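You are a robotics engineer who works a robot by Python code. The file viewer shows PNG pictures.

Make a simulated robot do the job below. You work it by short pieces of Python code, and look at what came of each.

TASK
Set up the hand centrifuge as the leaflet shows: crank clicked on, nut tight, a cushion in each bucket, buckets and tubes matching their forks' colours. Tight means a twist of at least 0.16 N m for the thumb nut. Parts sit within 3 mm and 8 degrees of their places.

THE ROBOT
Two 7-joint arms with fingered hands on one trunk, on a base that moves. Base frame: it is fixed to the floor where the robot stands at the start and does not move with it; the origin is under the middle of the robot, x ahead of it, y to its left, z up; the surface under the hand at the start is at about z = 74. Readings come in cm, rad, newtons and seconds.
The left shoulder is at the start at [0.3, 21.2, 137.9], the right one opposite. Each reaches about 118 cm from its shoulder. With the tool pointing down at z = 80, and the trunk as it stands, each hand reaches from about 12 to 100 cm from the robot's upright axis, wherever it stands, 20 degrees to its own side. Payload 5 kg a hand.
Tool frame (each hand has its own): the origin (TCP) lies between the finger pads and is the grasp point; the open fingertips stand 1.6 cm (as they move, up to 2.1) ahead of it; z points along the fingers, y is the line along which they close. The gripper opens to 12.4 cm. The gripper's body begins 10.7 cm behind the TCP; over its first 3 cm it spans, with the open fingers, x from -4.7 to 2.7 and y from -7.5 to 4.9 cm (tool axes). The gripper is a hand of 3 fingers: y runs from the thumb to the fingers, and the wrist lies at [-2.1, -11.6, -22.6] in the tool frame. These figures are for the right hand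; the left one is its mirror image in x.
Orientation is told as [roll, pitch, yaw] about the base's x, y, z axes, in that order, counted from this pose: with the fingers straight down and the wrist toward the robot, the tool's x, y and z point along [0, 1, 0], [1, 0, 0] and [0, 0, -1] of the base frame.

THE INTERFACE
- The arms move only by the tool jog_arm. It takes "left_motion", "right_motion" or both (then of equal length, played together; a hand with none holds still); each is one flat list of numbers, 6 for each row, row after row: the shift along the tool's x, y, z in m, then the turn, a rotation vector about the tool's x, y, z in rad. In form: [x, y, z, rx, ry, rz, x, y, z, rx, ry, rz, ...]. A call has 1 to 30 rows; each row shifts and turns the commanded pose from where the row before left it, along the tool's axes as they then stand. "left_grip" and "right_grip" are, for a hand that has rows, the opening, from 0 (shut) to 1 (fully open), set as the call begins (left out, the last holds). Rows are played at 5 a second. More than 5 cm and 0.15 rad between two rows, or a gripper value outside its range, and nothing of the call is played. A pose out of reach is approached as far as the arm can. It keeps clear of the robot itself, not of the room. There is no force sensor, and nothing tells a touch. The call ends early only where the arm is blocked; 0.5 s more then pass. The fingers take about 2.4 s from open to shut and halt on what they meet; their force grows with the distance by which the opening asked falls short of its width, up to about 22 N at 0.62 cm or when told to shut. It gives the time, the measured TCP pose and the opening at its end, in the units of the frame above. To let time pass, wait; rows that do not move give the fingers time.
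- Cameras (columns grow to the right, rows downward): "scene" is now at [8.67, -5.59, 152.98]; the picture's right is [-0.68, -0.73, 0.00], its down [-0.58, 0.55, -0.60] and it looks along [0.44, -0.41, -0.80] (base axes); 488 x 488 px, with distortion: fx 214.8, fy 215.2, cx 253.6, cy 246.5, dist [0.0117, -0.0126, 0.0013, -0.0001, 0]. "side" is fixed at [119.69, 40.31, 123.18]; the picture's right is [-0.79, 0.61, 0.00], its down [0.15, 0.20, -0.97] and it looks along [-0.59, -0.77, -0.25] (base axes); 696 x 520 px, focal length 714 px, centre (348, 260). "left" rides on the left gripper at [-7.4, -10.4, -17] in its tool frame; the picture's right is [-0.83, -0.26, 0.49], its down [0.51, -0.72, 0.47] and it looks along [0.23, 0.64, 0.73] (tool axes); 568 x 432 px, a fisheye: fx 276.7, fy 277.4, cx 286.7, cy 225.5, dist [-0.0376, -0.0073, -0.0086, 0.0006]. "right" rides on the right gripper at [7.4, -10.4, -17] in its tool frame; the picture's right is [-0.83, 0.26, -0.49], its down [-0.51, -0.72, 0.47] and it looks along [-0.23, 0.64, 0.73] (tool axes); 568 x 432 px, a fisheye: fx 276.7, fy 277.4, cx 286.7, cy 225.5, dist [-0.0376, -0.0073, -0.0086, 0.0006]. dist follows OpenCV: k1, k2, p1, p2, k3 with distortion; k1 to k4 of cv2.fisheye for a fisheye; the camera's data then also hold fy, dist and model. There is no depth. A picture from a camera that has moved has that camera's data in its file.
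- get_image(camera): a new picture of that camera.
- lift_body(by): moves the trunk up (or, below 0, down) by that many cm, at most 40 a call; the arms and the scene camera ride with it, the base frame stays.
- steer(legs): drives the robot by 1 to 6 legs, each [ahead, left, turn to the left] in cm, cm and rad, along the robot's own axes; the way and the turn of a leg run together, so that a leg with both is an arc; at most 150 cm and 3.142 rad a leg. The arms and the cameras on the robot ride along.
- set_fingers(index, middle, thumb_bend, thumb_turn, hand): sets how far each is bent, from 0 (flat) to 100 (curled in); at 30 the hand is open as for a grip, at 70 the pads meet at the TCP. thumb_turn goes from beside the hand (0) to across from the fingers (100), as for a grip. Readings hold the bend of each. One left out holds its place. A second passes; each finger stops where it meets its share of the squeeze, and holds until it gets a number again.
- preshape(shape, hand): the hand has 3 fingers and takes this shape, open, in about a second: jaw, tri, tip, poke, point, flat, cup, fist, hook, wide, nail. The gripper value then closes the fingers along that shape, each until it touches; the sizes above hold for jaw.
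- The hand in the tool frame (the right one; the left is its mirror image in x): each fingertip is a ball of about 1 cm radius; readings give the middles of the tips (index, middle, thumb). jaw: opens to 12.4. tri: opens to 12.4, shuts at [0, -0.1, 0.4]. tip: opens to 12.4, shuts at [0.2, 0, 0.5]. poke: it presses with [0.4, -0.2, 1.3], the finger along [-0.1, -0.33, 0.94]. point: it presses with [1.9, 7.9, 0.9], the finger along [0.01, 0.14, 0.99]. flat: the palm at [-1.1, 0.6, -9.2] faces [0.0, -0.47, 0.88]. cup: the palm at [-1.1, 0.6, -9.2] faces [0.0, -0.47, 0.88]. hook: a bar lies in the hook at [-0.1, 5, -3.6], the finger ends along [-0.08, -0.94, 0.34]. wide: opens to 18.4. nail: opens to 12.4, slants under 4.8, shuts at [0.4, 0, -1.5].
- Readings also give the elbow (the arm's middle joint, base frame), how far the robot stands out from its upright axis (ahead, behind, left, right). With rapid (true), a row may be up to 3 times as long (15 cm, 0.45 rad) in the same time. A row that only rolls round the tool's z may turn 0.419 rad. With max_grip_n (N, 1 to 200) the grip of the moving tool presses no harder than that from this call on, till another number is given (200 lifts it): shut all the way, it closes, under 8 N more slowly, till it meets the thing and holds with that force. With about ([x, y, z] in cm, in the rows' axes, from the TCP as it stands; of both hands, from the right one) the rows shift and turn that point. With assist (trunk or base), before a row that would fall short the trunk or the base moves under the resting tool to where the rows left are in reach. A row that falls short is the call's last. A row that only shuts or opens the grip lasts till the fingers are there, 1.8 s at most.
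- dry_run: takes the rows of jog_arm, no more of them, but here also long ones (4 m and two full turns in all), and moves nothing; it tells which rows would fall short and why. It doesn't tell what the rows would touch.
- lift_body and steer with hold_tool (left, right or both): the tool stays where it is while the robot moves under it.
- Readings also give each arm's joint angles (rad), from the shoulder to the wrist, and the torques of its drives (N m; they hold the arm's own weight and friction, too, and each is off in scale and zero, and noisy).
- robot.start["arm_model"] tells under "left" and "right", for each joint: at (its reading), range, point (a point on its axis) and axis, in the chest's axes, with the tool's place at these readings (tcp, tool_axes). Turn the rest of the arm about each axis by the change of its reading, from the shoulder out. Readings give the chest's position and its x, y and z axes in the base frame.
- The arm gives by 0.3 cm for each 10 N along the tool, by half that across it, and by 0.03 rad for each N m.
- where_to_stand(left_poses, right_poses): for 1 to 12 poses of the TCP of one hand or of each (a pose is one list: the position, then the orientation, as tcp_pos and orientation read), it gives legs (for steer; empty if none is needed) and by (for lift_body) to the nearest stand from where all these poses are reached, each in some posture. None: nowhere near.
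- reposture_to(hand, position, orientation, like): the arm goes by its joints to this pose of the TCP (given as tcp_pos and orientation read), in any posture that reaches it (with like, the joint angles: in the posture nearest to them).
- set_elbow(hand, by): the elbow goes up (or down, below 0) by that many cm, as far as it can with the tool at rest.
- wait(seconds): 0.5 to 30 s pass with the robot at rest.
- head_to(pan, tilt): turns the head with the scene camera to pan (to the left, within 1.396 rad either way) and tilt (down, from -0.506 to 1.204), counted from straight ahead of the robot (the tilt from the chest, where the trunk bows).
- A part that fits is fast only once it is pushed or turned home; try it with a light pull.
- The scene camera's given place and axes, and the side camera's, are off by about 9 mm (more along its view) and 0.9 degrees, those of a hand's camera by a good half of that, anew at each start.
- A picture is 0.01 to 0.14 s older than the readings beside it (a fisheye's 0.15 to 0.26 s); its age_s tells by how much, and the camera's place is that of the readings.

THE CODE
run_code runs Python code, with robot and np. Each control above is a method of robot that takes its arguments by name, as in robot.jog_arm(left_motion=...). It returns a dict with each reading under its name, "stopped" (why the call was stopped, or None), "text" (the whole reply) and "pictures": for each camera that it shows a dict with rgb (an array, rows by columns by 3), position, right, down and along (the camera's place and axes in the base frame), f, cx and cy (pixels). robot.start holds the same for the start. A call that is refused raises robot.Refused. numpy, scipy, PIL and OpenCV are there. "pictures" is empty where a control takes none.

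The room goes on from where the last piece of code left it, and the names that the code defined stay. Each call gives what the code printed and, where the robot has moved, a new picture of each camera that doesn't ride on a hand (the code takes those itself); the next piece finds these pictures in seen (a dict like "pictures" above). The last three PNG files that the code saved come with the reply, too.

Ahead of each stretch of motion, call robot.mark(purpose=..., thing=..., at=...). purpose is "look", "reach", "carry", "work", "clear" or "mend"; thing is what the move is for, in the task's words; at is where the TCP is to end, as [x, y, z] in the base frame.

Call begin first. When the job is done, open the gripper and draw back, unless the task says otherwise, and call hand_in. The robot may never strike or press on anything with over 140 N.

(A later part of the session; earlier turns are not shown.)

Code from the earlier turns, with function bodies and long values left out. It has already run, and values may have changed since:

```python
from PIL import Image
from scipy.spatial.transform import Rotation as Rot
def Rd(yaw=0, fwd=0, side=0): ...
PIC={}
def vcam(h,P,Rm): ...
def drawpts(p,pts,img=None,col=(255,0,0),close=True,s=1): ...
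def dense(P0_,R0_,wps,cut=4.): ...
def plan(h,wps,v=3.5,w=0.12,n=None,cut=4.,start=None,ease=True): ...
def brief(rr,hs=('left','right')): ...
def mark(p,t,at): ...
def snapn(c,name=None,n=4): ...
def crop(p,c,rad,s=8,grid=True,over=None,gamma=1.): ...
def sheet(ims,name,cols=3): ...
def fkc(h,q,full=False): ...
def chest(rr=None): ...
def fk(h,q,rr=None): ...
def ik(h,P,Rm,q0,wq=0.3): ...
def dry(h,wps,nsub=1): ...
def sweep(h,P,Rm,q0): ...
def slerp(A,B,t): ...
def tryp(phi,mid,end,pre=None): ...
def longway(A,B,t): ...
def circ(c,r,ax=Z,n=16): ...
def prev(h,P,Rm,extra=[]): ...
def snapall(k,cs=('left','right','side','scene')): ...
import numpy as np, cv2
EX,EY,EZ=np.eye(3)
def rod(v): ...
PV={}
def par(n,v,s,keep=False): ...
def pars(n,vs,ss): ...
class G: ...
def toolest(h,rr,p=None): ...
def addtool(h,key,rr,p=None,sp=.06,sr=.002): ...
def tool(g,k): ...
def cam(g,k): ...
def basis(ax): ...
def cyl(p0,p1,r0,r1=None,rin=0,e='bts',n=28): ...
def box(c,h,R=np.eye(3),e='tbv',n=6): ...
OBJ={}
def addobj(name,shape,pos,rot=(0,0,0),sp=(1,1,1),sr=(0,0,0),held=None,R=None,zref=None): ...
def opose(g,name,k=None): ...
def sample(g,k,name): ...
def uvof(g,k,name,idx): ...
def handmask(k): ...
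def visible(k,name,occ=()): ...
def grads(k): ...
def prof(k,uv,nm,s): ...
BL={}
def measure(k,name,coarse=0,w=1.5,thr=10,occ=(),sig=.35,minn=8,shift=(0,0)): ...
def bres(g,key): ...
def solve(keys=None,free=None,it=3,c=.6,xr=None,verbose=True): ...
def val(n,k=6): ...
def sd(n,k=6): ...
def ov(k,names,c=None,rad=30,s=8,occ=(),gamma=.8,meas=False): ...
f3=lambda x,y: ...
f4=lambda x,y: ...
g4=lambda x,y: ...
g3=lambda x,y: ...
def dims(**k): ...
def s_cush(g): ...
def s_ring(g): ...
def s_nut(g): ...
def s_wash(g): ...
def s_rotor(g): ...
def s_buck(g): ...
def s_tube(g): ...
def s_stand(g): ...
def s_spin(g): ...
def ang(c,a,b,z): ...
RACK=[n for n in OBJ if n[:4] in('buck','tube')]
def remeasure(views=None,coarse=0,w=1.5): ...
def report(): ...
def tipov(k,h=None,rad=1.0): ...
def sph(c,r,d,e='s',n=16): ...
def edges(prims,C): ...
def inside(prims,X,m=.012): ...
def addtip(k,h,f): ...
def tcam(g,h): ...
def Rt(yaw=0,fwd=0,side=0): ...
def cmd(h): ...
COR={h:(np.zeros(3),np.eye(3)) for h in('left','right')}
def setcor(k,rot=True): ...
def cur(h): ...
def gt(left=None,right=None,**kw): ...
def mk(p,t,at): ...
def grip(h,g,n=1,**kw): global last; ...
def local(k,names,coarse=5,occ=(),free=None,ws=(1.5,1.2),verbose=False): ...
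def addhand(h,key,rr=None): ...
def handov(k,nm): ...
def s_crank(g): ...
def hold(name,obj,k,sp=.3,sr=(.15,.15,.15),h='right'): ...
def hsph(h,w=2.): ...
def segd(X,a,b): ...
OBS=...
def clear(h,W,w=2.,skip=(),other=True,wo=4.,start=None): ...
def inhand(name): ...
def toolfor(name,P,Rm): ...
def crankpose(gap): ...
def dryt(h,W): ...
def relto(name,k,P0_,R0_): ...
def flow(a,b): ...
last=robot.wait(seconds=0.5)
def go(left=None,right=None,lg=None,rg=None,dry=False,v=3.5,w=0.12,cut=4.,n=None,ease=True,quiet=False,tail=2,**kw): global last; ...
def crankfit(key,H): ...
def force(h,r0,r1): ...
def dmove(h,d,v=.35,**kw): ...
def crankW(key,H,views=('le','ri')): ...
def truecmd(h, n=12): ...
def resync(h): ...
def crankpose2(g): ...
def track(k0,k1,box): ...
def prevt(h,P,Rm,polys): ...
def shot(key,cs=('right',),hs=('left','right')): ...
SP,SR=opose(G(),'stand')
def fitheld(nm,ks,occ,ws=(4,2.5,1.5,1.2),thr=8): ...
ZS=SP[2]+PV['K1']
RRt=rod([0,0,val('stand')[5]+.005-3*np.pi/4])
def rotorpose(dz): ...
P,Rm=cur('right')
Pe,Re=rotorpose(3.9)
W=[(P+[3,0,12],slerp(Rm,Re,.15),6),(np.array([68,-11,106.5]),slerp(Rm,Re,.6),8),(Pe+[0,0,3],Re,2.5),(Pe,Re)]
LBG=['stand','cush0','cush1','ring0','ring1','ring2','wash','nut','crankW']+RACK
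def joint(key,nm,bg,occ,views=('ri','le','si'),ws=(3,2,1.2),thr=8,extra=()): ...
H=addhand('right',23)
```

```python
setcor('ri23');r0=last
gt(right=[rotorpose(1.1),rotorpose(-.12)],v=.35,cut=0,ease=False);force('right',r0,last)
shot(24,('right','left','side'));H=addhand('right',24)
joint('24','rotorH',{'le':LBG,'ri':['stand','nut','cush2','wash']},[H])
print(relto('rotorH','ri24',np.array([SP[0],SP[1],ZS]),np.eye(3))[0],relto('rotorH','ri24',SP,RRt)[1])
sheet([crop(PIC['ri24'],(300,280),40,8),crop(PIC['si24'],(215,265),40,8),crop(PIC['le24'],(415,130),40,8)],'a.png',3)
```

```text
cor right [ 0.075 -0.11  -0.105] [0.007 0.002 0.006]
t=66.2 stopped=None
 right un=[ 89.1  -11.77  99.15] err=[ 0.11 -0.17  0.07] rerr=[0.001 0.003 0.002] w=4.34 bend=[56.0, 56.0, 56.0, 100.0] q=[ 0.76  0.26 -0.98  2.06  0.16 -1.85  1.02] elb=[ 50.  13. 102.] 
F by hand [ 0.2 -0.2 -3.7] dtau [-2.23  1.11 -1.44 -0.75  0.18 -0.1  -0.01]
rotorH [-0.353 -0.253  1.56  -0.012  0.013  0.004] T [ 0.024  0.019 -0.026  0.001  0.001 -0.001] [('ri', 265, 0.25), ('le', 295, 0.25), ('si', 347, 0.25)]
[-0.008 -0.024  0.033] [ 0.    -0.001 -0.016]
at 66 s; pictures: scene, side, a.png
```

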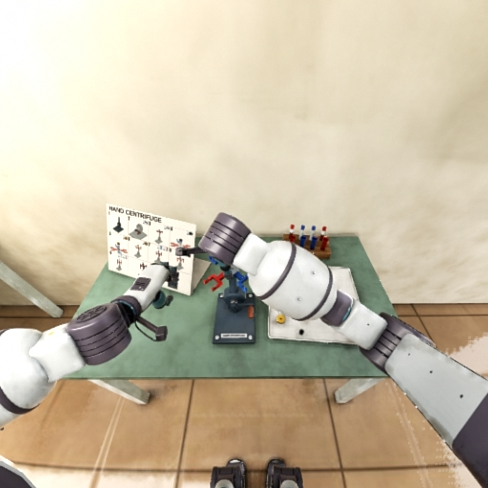

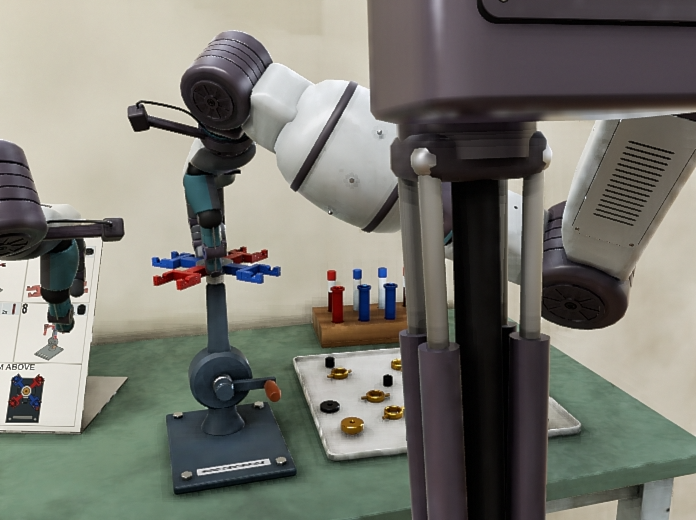

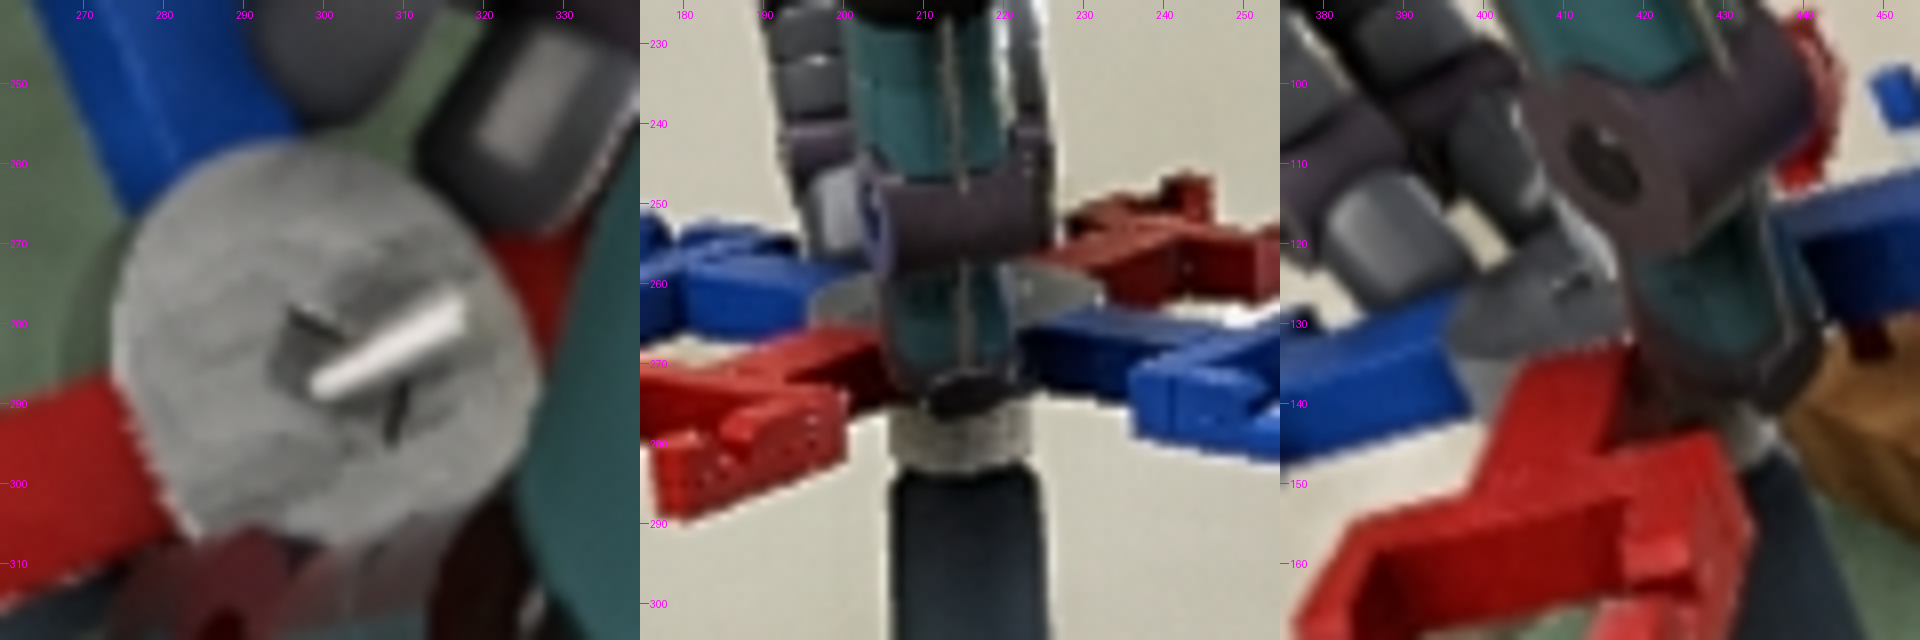

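```python
P_,R_=opose(G(),'rotorH','ri24');addobj('rotorW',s_rotor,P_,(0,0,0),sp=(.2,.2,.2),sr=(.02,.02,.05),R=rod([0,0,np.arctan2(R_[1,0],R_[0,0])]))
for kk in [k for k in BL if k[1]=='rotorH']: BL.pop(kk)
OBS['rotor']=[(np.array([*SP[:2],ZS+.55])+rod([0,0,a])@[5.5,s,0],np.array([*SP[:2],ZS+.55])+rod([0,0,a])@[8.7,s,0],.6) for a in np.radians([45,135,225,315]) for s in(1.85,-1.85)]+[(np.array([*SP[:2],ZS+.55]),np.array([*SP[:2],ZS+.55])+rod([0,0,a])@[5.5,0,0],.9) for a in np.radians([45,135,225,315])]
P,Rm=cur('right');mk('clear','rotor',P+[0,0,6])
gt(right=[(P+[0,0,.08],Rm)],rg=.49,n=3,tail=0,max_grip_n=200)
COR['right']=(np.array([.03,-.1,-.05]),np.eye(3))
WP=opose(G(),'wash')[0];Rg=Rt(25)
W=[(P+[0,0,5.5],Rm,3),(np.array([72,-11,103.]),Rt(25),6),(WP+[-1,0,14],Rg)]
clear('right',W,w=6,skip=('column',))
mk('reach','washer',WP+[0,0,.4])
gt(right=W,tail=0)
last=robot.preshape(shape='nail',hand='right');print(last['text'])
```

```text
t=68.0 stopped=None
 right un=[ 89.   -11.66  98.98] err=[ 0.01 -0.07 -0.18] rerr=[0.002 0.004 0.001] w=6.09 bend=[50.0, 51.0, 50.0, 100.0] q=[ 0.76  0.26 -0.98  2.06  0.16 -1.85  1.02] elb=[ 50.  13. 102.] 
{'rotor': (0.2, 0, [89.0, -12.0, 99.0])}
t=70.8 stopped=None
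 right un=[ 71.71 -13.56  88.4 ] err=[ 0.06 -0.19 -0.13] rerr=[0.001 0.004 0.004] w=6.09 bend=[50.0, 51.0, 50.0, 100.0] q=[ 0.55  0.67 -0.79  2.05  0.49 -1.23  0.5 ] elb=[ 32.  24. 103.] 
clock: 71.7
left_tcp_pos: [97.35, -43.71, 96.71]
left_orientation: [0.001, -0.436, -1.996]
left_gripper_width: 3.94
left_shape: jaw
left_bend: [58.0, 58.0, 57.0, 100.0]
left_fingertips: [[-0.81, 2.77, 0.39], [1.58, 2.75, 0.54], [-0.02, -2.92, 0.21]]
left_joint angles: [0.08, 1.176, -0.593, 2.428, -0.183, -0.995, 1.312]
left_joint torques: [14.14, 23.9, 14.35, 14.46, -1.64, 0.63, 0.35]
left_elbow: [149.78, -15.18, 117.53]
right_tcp_pos: [61.91, -38.64, 88.43]
right_orientation: [-0.003, 0.001, -1.502]
right_gripper_width: 11.97
right_shape: nail
right_bend: [30.0, 90.0, 23.0, 98.0]
right_fingertips: [[0.13, 7.02, 0.33], [-1.28, -0.35, -5.16], [-0.05, -7.25, 0.14]]
right_joint angles: [0.546, 0.67, -0.791, 2.046, 0.489, -1.232, 0.503]
right_joint torques: [22.74, 13.26, 19.79, 13.92, -0.29, 0.99, 0.03]
right_elbow: [38.38, 10.84, 103.21]
trunk travel left (down, up): [-56.4, 0.0]
robot x, y, heading: [90.9, 10.67, -1.946]
stands out: [64.3, 26.0, 73.6, 58.2]
chest position: [91.29, 12.37, 138.06]
chest axes: [[-0.3631, -0.9243, -0.1177], [0.9307, -0.3657, 0.0], [-0.043, -0.1095, 0.9931]]
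head pan, tilt: [0.0, 0.799]
at 72 s; pictures: scene, side
```

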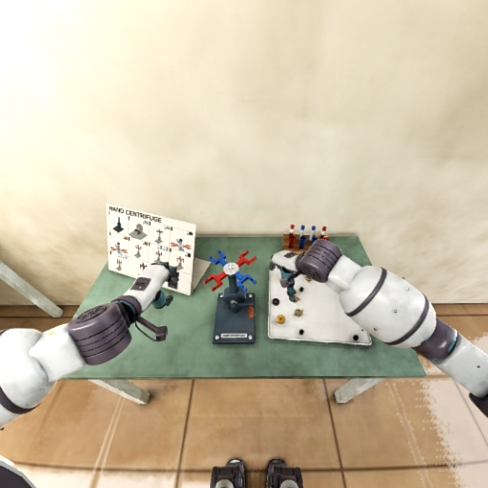

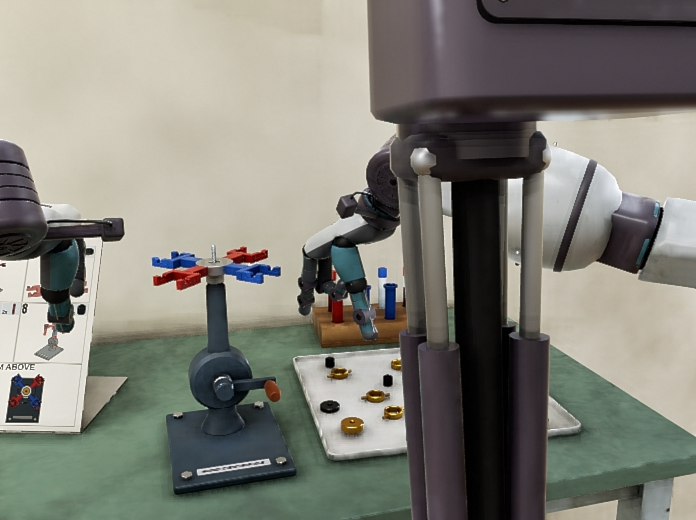

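```python
shot(25,('right','left','side'))
gt(right=[(WP+[0,0,4],Rg)],rg=.33,v=1.8)
shot(26,('right','side'));print(last['right_fingertips'])
sheet([crop(PIC['ri26'],(270,290),110,4,over=tipov('ri26'),gamma=.7),crop(PIC['si26'],(335,375),55,8,over=tipov('si26','right'),gamma=.7)],'a.png')
```

```text
t=74.2 stopped=None
 right un=[ 72.69 -13.54  78.49] err=[ 0.04 -0.17 -0.04] rerr=[-0.     0.003  0.004] w=5.35 bend=[67.0, 93.0, 38.0, 100.0] q=[ 0.47  0.62 -0.84  1.89  0.39 -1.06  0.49] elb=[ 34.  27. 101.] 
[[0.28, 3.1, -1.43], [-1.25, -0.43, -5.66], [-0.02, -4.6, 0.24]]
at 75 s; pictures: scene, side, a.png
```

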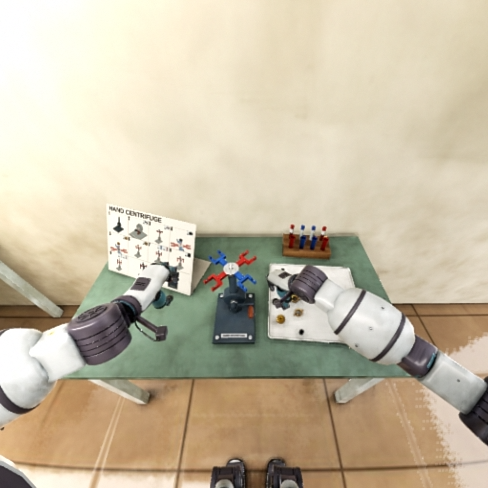

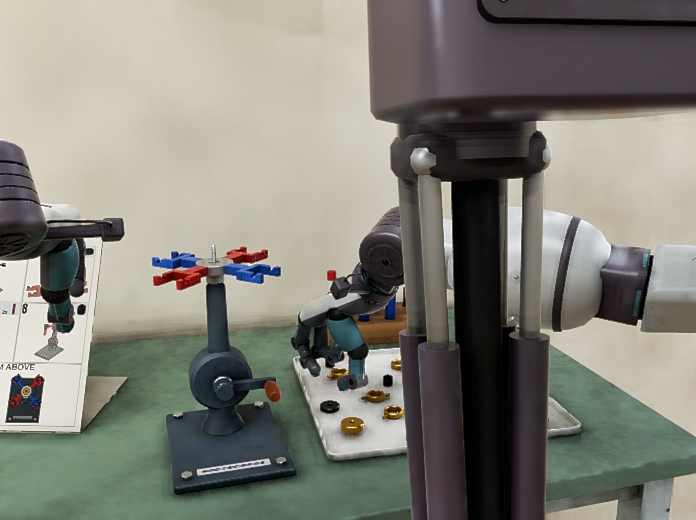

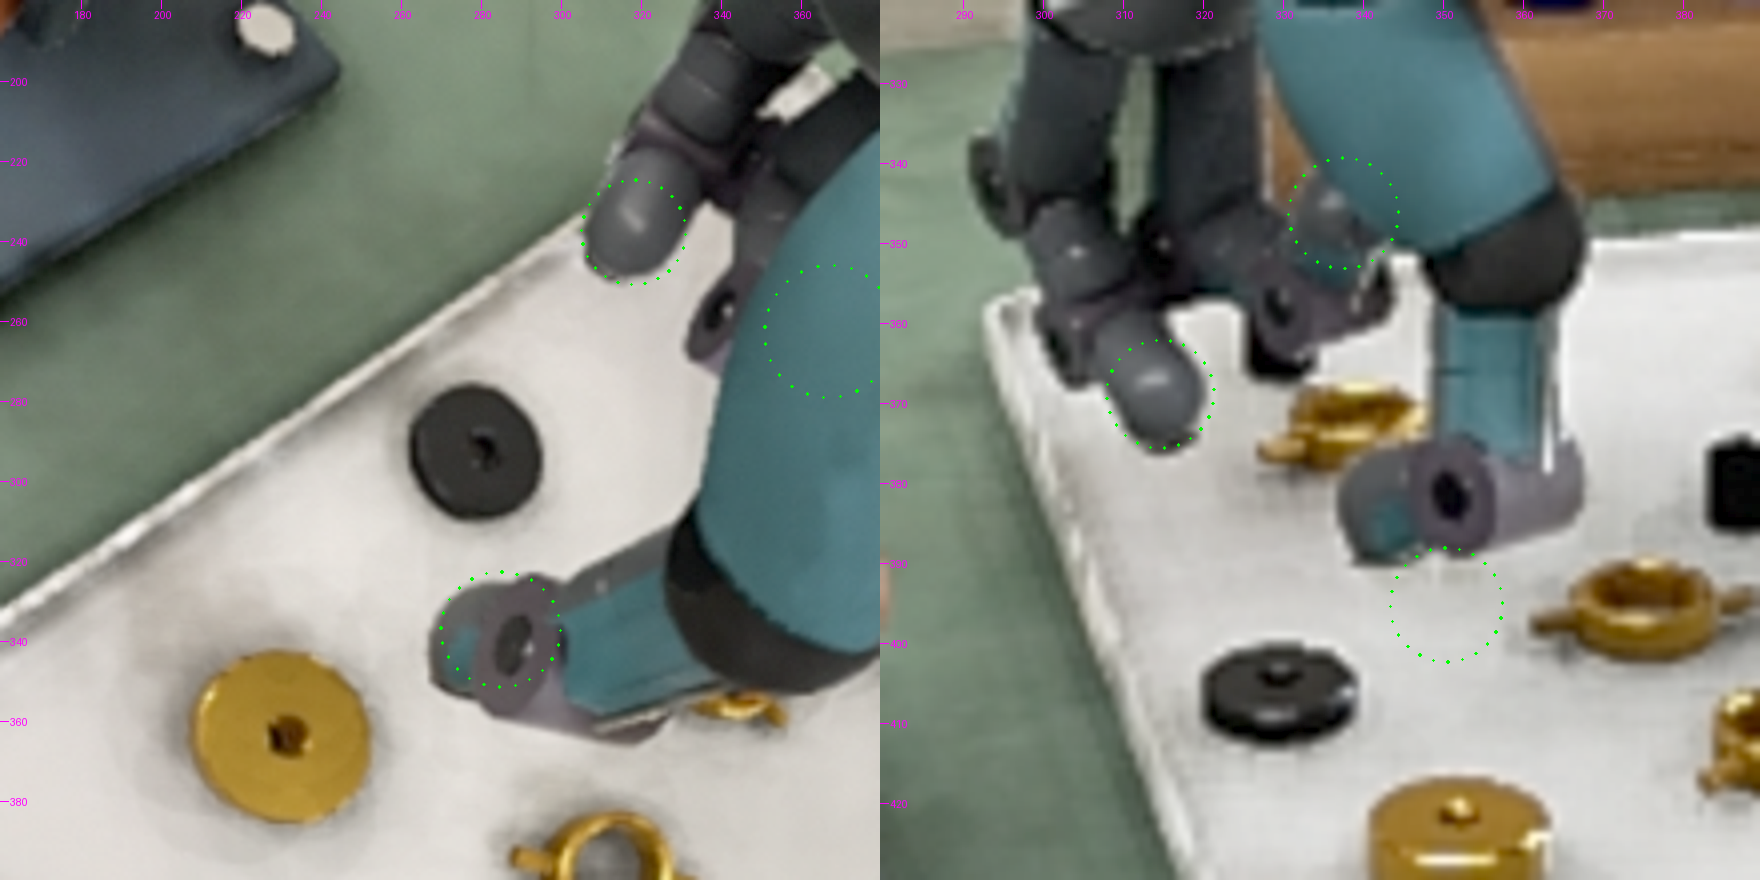

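```python
gt(right=[(WP+[0,0,2.2],Rg)],v=1.2)
shot(27,('right','side'));print(last['right_fingertips'],last['clock'])
sheet([crop(PIC['ri27'],(290,280),70,6,over=tipov('ri27'),gamma=.7),crop(PIC['si27'],(335,385),42,10,over=tipov('si27','right'),gamma=.7)],'a.png')
```

```text
t=75.5 stopped=None
 right un=[ 72.79 -13.4   76.67] err=[ 0.14 -0.02 -0.06] rerr=[-0.     0.003  0.004] w=4.22 bend=[67.0, 93.0, 49.0, 100.0] q=[ 0.46  0.61 -0.85  1.86  0.37 -1.03  0.48] elb=[ 34.  27. 100.] 
[[0.38, 3.06, -1.56], [-1.25, -0.43, -5.66], [0.34, -3.21, -1.66]] 75.5
at 76 s; pictures: scene, side, a.png
```

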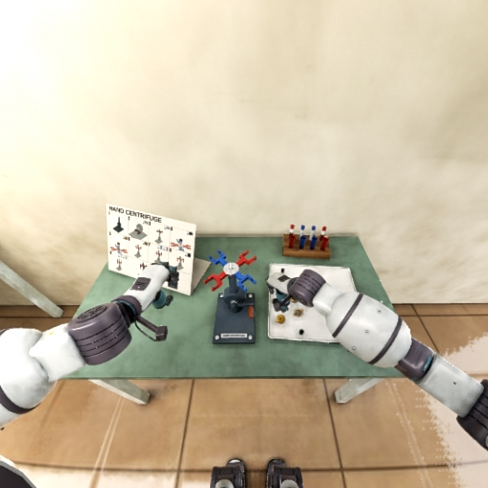

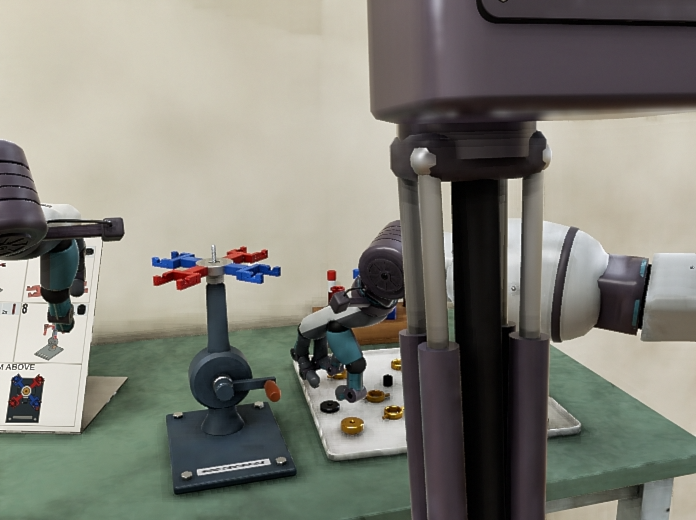

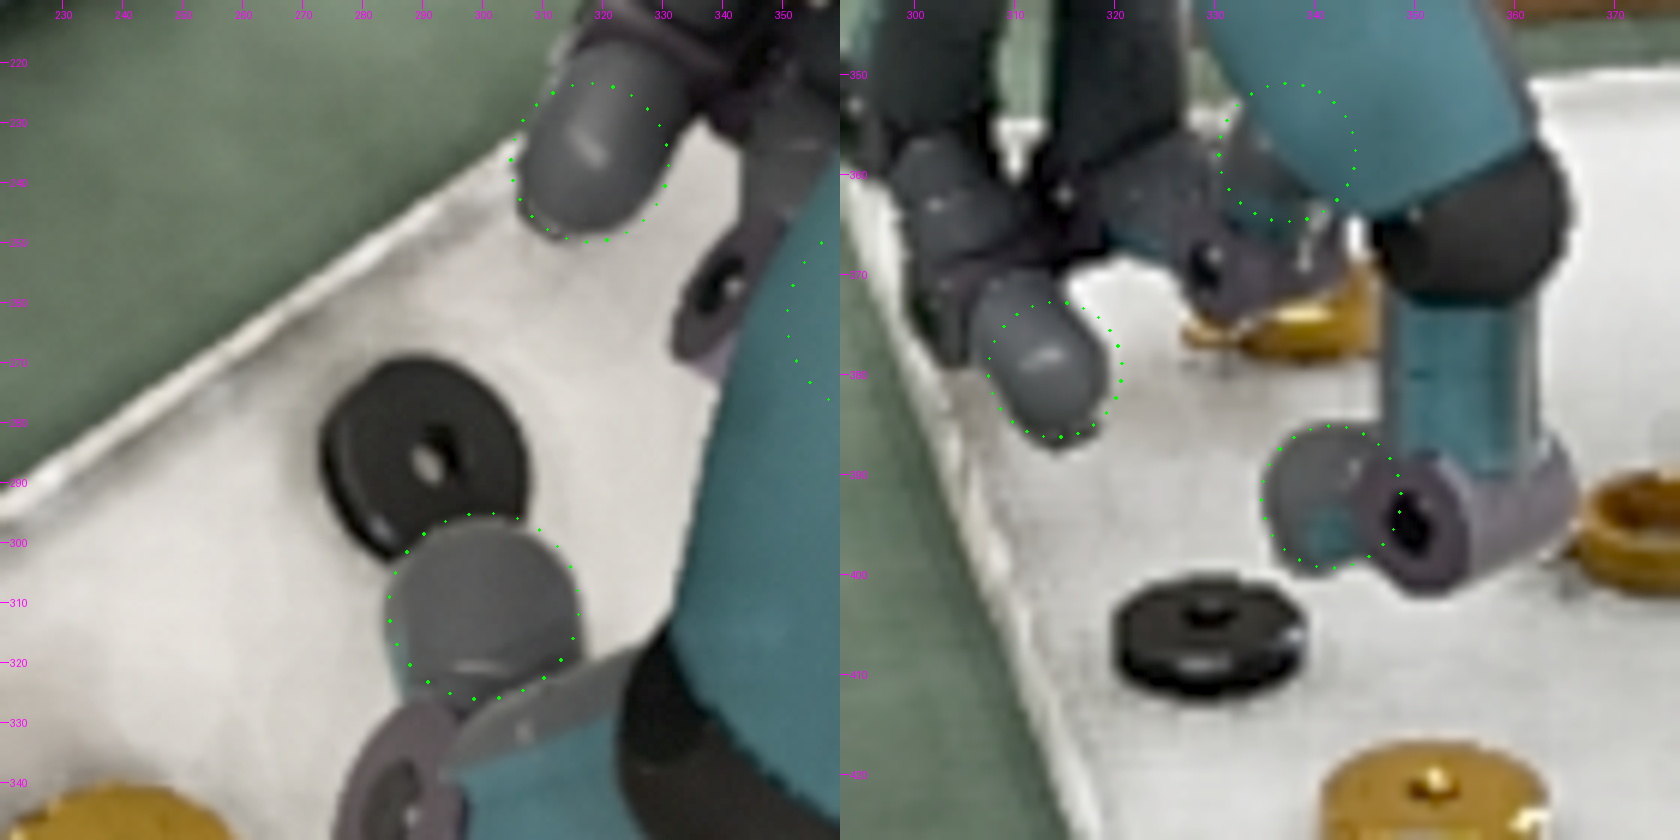

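```python
def addhand(h,key,rr=None):
    rr=rr or last;nm='H'+h[:2]+str(key);T=np.array(rr[h+'_fingertips']);sg=np.array([1 if h=='right' else -1,1,1.]);pr=[];nail=rr[h+'_shape']=='nail' and T[2][2]<-1
    def chain(pts):
        for (a,ra),(b,rb) in zip(pts,pts[1:]): pr.append(cyl(a,b,ra,rb,e=''))
        for a,ra in pts: pr.append(sph(a,ra,EZ,e=''))
    for f in(0,1):
        t=T[f]+sg*[-.09,0,0];k=np.array([t[0],3.6,-8.5])
        if t[2]<-4: chain([(t,1.),(t+[0,1.6,1.3],1.2),(t+[0,4,.8],1.2),(k,1.5)])
        elif nail: chain([(t,1.),(t+[0,1.4,-1.1],1.15),(t+[0,2.8,-3.3],1.25),(k+[0,1,0],1.5)])
        else: chain([(t,.98),(t+(k-t)*.2+[0,.1,0],1.15),(t+(k-t)*.5+[0,.6,0],1.25),(k,1.5)])
    k=sg*[-.6,-4.2,-8.5]
    if nail: t=T[2];chain([(t,1.08),(t+[-.2,-1.9,-.2],1.45),(t+[-.3,-2.2,-3.5],1.5),(k+[0,-.6,-.5],2.4),(sg*[-1,-3,-12],3)])
    else: t=T[2]+sg*[-.17,-.06,-.1];chain([(t,1.2),(t+(k-t)*.2,1.55),(t+(k-t)*.45+[0,-.3,0],1.6),(k,2.5),(sg*[-1,-3,-12],3)])
    addobj(nm,lambda g,pr=pr:pr,[0,0,0],sp=(0,0,0),held=h);return nm
H=addhand('right',27);bg=['wash','nut','ring3','stand','crankW','cush2']
local('ri27',bg,occ=[H,'crankW']);solve([('ri27',n) for n in bg]+[k for k in BL if k[1]=='wash'],lambda n:n.startswith(('Tri27.','wash.')))
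setcor('ri27',rot=False);WP=opose(G(),'wash')[0];print(WP)
def nailpose(P,Rm,dz): return (P+[0,0,dz]-Rm@[.36,-.07,0],Rm)
r0=last
gt(right=[nailpose(WP,Rg,1.2),nailpose(WP,Rg,-.35)],v=.6,cut=.5,ease=False,tail=1);force('right',r0,last);print(last['right_fingertips'])
shot(28,('right','side'))
sheet([crop(PIC['ri28'],(300,280),60,7,over=tipov('ri28'),gamma=.7),crop(PIC['si28'],(335,395),42,10,over=tipov('si28','right'),gamma=.7)],'a.png')
```

```text
n 1741 med 0.19 rms 0.426
cor right [ 0.111  0.    -0.086] [0.003 0.002 0.002]
[ 72.696 -13.466  74.477]
t=77.1 stopped=None
 right un=[ 72.32 -13.66  74.16] err=[ 0.03  0.02 -0.05] rerr=[-0.     0.003  0.004] w=4.17 bend=[67.0, 93.0, 49.0, 100.0] q=[ 0.45  0.6  -0.86  1.8   0.36 -0.98  0.47] elb=[ 35.  27. 100.] 
F by hand [ 1.  -0.8 -0.8] dtau [ 0.61 -1.05 -0.32 -0.29  0.12  0.02 -0.07]
[[0.38, 3.06, -1.56], [-1.25, -0.43, -5.66], [0.3, -3.09, -1.67]]
at 77 s; pictures: scene, side, a.png
```

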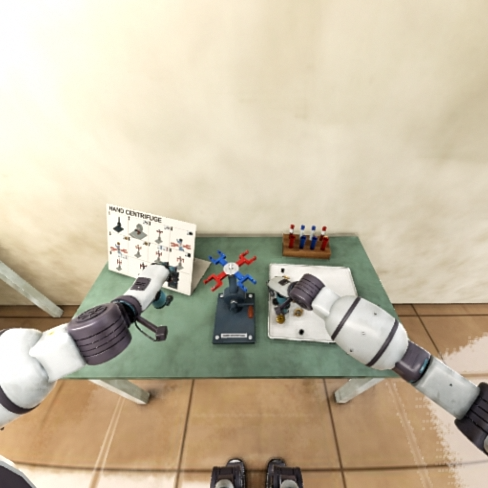

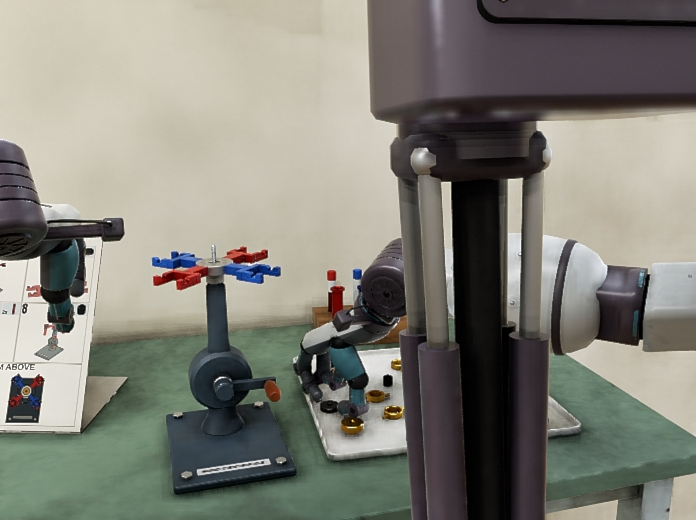

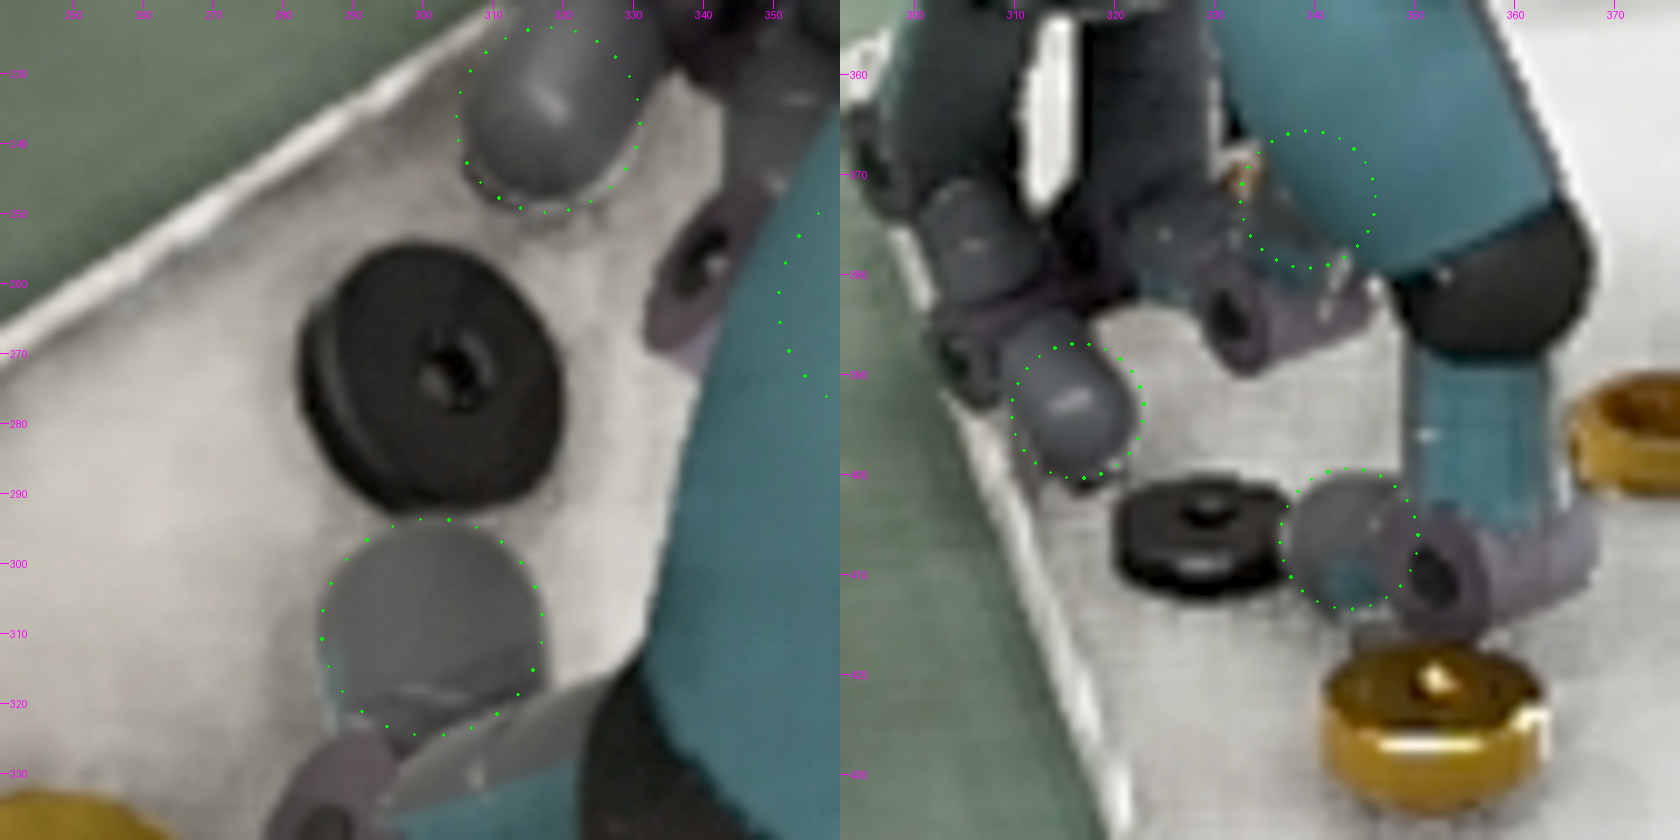

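```python
gt(right=[nailpose(WP,Rg,-.68)],n=1,tail=0);force('right',r0,last);print(last['right_fingertips'])
grip('right',0,max_grip_n=5);force('right',r0,last)
shot(29,('right','side'))
sheet([crop(PIC['ri29'],(300,280),60,7,over=tipov('ri29'),gamma=.7),crop(PIC['si29'],(335,395),42,10,over=tipov('si29','right'),gamma=.7)],'a.png')
```

```text
t=77.4 stopped=None
 right un=[ 72.37 -13.65  73.89] err=[0.08 0.04 0.01] rerr=[0.    0.001 0.004] w=4.17 bend=[67.0, 93.0, 49.0, 100.0] q=[ 0.44  0.6  -0.86  1.8   0.36 -0.97  0.47] elb=[ 35.  27. 100.] 
F by hand [ 1.5 -1.1 -4.4] dtau [-1.59 -1.18 -1.3  -1.6   0.13 -0.27 -0.01]
[[0.38, 3.06, -1.56], [-1.25, -0.43, -5.66], [0.3, -3.09, -1.67]]
t=79.1 stopped=None
 right un=[ 72.19 -13.64  73.92] err=[-0.1   0.04  0.04] rerr=[0.    0.002 0.002] w=2.44 bend=[72.0, 96.0, 50.0, 100.0] q=[ 0.44  0.6  -0.86  1.8   0.36 -0.97  0.47] elb=[ 35.  27. 100.] 
[[0.44, 2.04, -1.54], [-1.37, -0.41, -6.28], [0.32, -2.42, -1.65]]
F by hand [ 1.5 -0.4 -3.1] dtau [-0.68 -0.97 -2.03 -0.94  0.23 -0.18 -0.07]
at 79 s; pictures: scene, side, a.png
```

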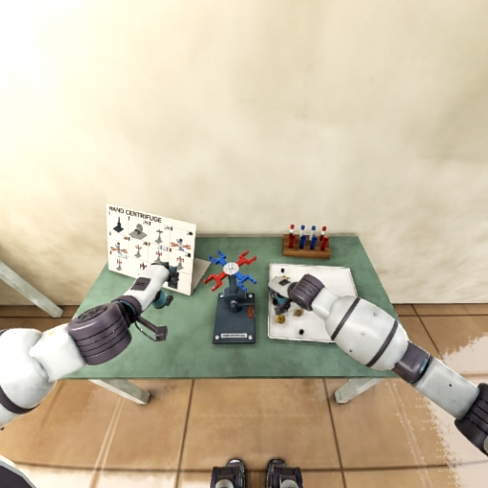

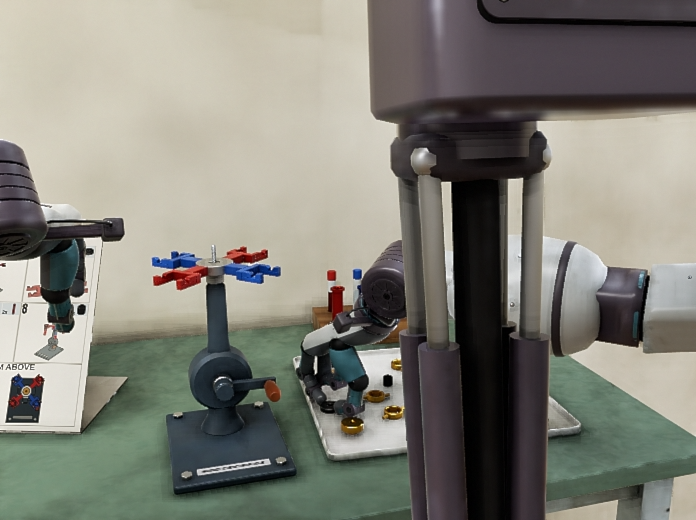

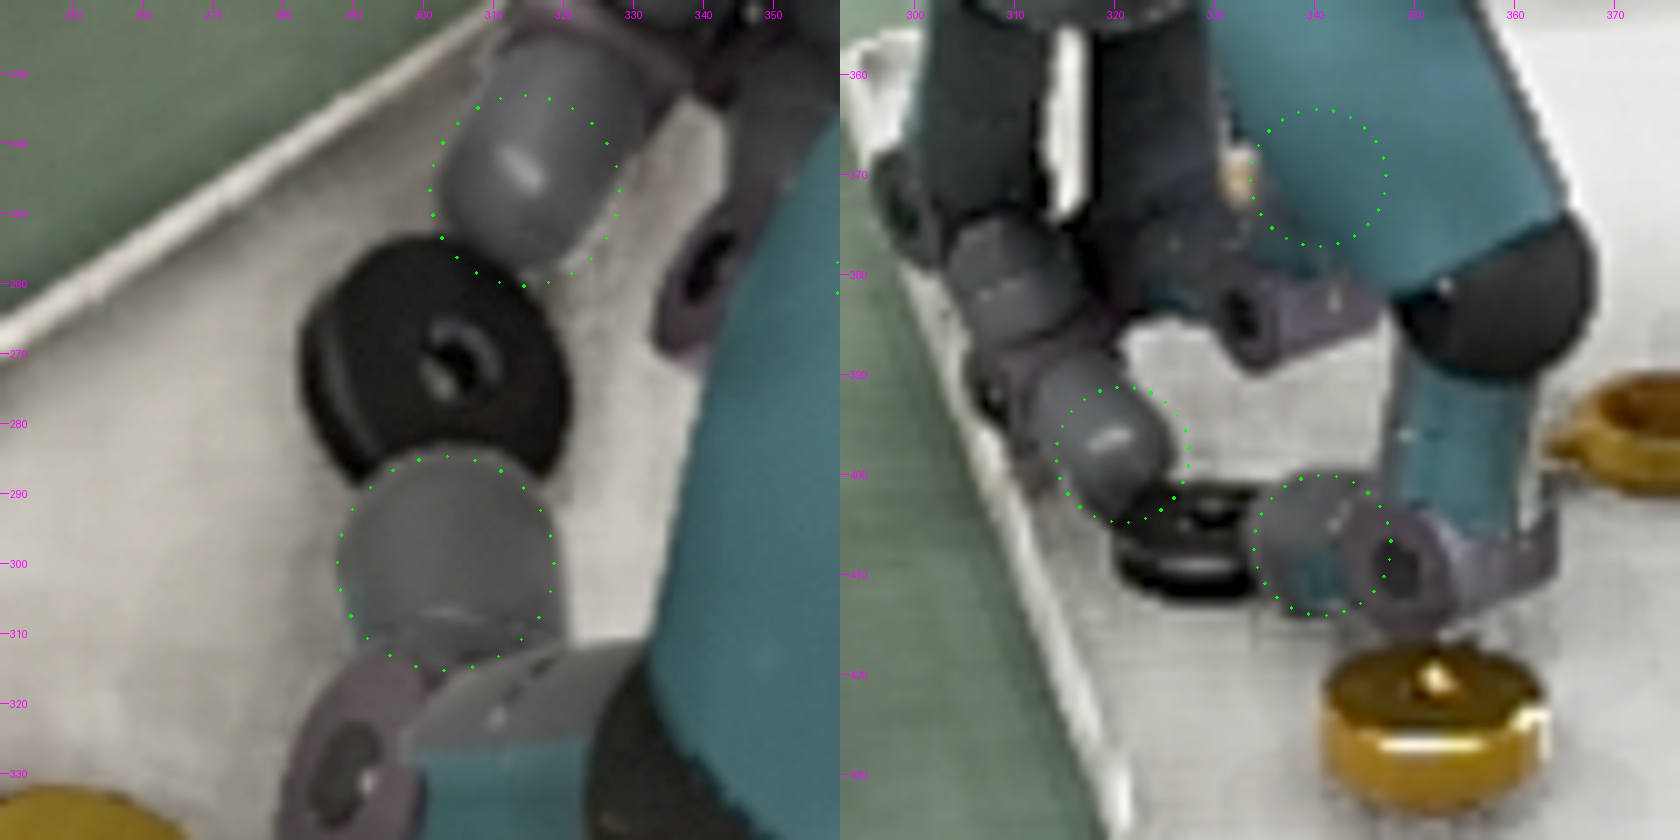

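```python
mk('carry','washer',[88.7,-11.4,99])
P,Rm=cur('right');gt(right=[(P+[0,0,3.2],Rm)],n=4,ease=False,tail=1);print(last['right_fingertips'])
shot(30,('right','side'))
sheet([crop(PIC['ri30'],(300,280),60,7,over=tipov('ri30'),gamma=.7),crop(PIC['si30'],(335,385),42,10,over=tipov('si30','right'),gamma=.7)],'a.png')
```

```text
t=80.5 stopped=None
 right un=[ 72.46 -13.87  77.06] err=[ 0.18 -0.18 -0.02] rerr=[0.    0.002 0.003] w=2.31 bend=[72.0, 99.0, 50.0, 100.0] q=[ 0.46  0.61 -0.84  1.86  0.38 -1.03  0.48] elb=[ 34.  27. 101.] 
[[0.46, 1.99, -1.53], [-1.26, -0.43, -6.86], [0.33, -2.34, -1.68]]
at 81 s; pictures: scene, side, a.png
```

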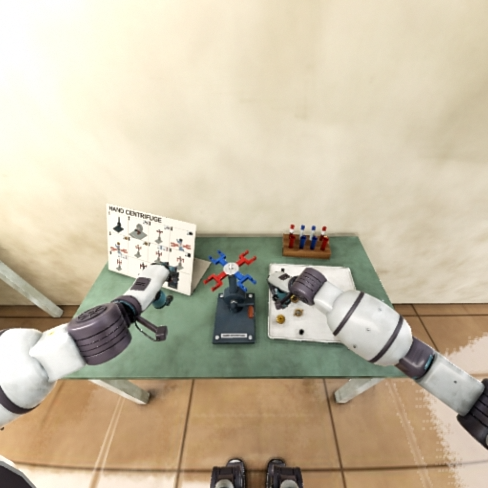

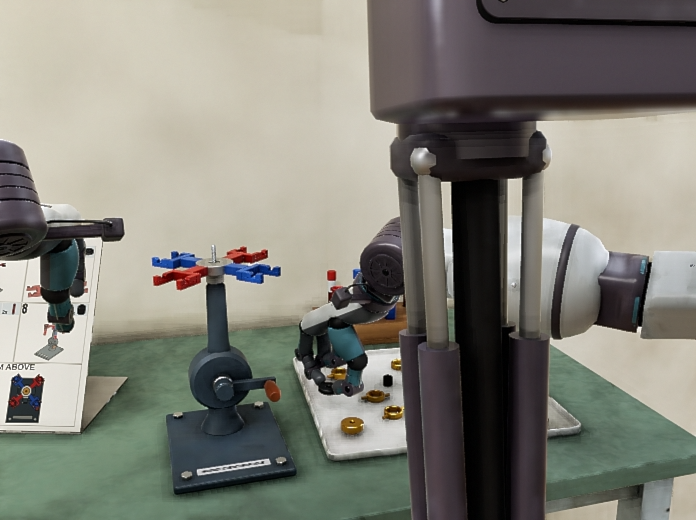

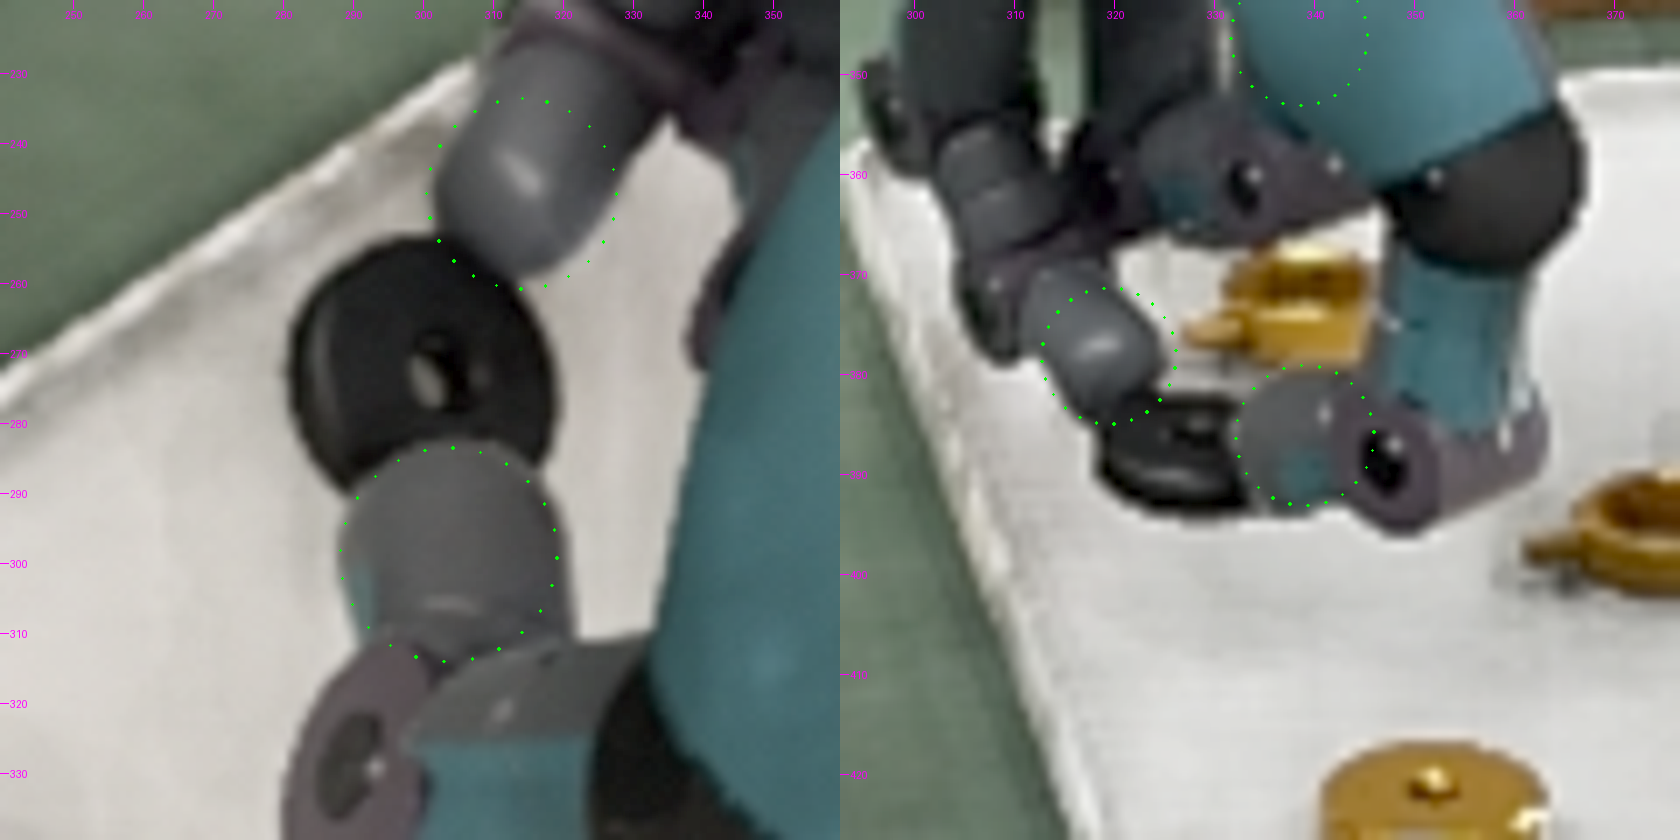

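```python
dims(wri=(.36,.08))
def s_wash(g): return [cyl([0,0,0],[0,0,g('wh')],g('wr'),n=32),cyl([0,0,0],[0,0,g('wh')+.001],g('wri'),e='t',n=10)]
OBJ['wash']['shape']=s_wash
for kk in [k for k in BL if k[1]=='wash']: measure(kk[0],'wash',w=1.2,occ=['Hri27'] if kk[0]=='ri27' else ['rotorH'] if kk[0] in('ri22','ri23','ri24') else [])
H=addhand('right',28);local('ri28',bg,occ=[H,'crankW']);solve([k for k in BL if k[1]=='wash'],lambda n:n in('wri','wr','wh'));print(PV['wri'],PV['wr'],PV['wh'])
H=addhand('right',29);local('ri29',bg,occ=[H,'crankW']);hold('washH','wash','ri29',sr=(.2,.3,0));print(val('washH'))
H=addhand('right',30);local('ri30',bg[1:],occ=[H,'crankW'])
fitheld('washH',['ri30','si30'],[H],thr=5)
sheet([ov('ri28','wash',None,30,10,occ=['Hri28'],gamma=.5),ov('ri30','washH',None,30,10,occ=[H],gamma=.5),ov('si30','washH',None,30,10,occ=[H],gamma=.5)],'a.png')
```

```text
n 1536 med 0.19 rms 0.38
0.35174817776135525 1.4807698585820572 0.5771186071432716
[ 0.476 -0.05  -0.527  0.     0.     0.   ]
washH [ 0.63  -0.13  -0.494 -0.099  0.043  0.   ] [0.017 0.026 0.031 0.018 0.014 0.   ] [('ri30', 46, np.float64(0.13)), ('si30', 48, np.float64(0.24))]
at 81 s; pictures: a.png
```

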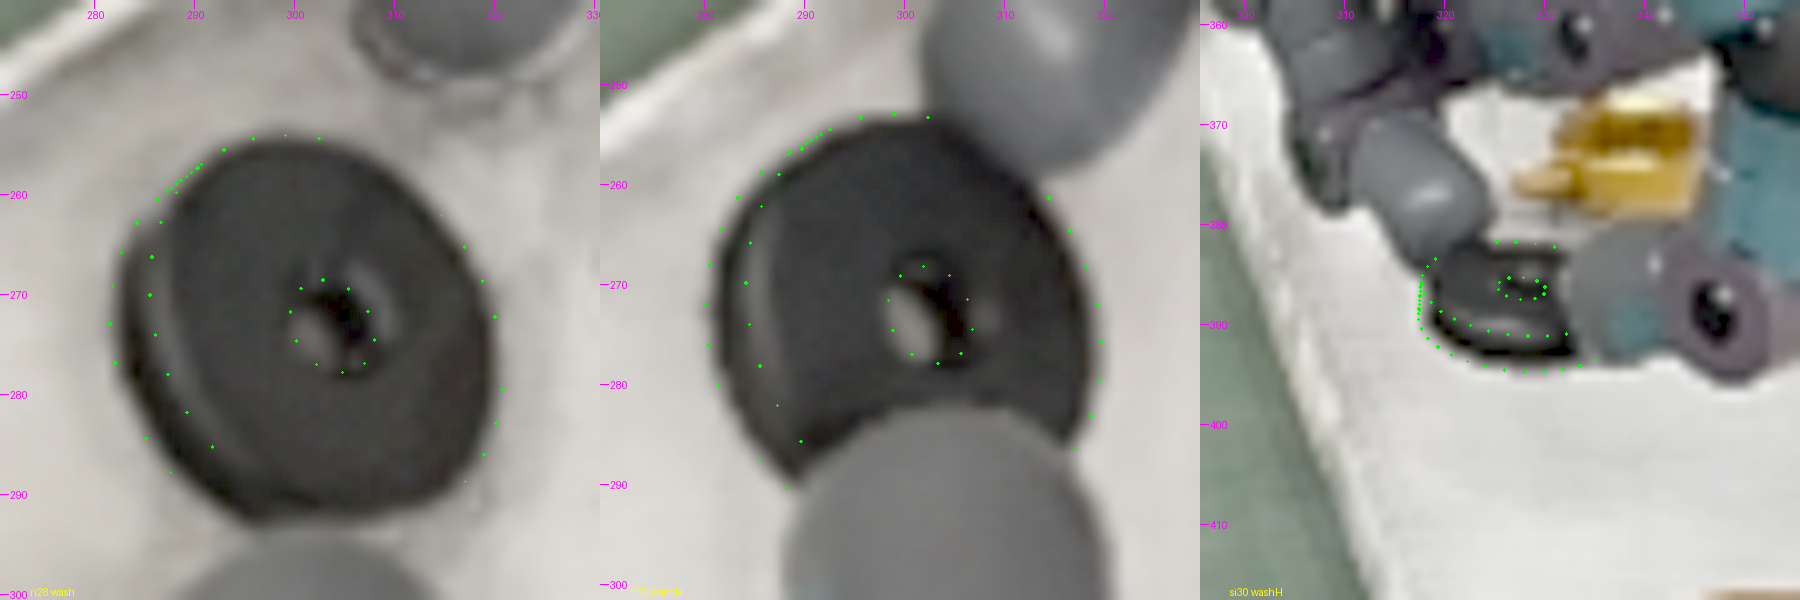

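```python
def upright(name,P,Rn,ref=(0,0,0),frac=1.):
    a,b=inhand(name);z=Rn@b[:,2];v=np.cross(z,EZ);s=np.linalg.norm(v);Rr=rod(v/(s+1e-12)*np.arcsin(s)*frac)@Rn
    return np.array(P,float)-Rr@(a+b@np.array(ref,float)),Rr
ZT=SP[2]+PV['T1'];print(ZT)
COR['right']=(np.array([.07,-.07,-.08]),np.eye(3))
P,Rm=cur('right');Pe,Re=upright('washH',[SP[0],SP[1],ZT+.7],Rt(85))
W=[(P+[-1,0,14],slerp(Rm,Re,.3),6),(np.array([72.5,-12,104]),slerp(Rm,Re,.7),6),(Pe+[0,0,2.5],Re,2),(Pe,Re)]
clear('right',W,w=5)
gt(right=W,v=3)
shot(31,('right','left','side'));H=addhand('right',31);print(last['right_fingertips'])
sheet([crop(PIC['ri31'],(300,280),60,5,gamma=.7),crop(PIC['le31'],(405,100),50,6,gamma=.7),crop(PIC['si31'],(213,240),30,10,gamma=.7)],'a.png')
```

```text
100.80792276852227
{'column': (-0.4, 0, [85.0, -12.0, 104.0]), 'rotor': (0.3, 5, [89.0, -12.0, 101.0]), 'table': (1.1, 10, [72.0, -14.0, 77.0])}
t=84.6 stopped=None
 right un=[ 88.66 -11.95 101.07] err=[ 0.05  0.07 -0.04] rerr=[ 0.003 -0.    -0.003] w=2.07 bend=[72.0, 100.0, 50.0, 100.0] q=[ 1.    0.44 -1.02  1.88  1.16 -1.39 -0.32] elb=[ 42.   7. 111.] 
[[0.48, 1.88, -1.44], [-1.29, -0.24, -6.86], [0.3, -2.29, -1.61]]
at 85 s; pictures: scene, side, a.png
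```

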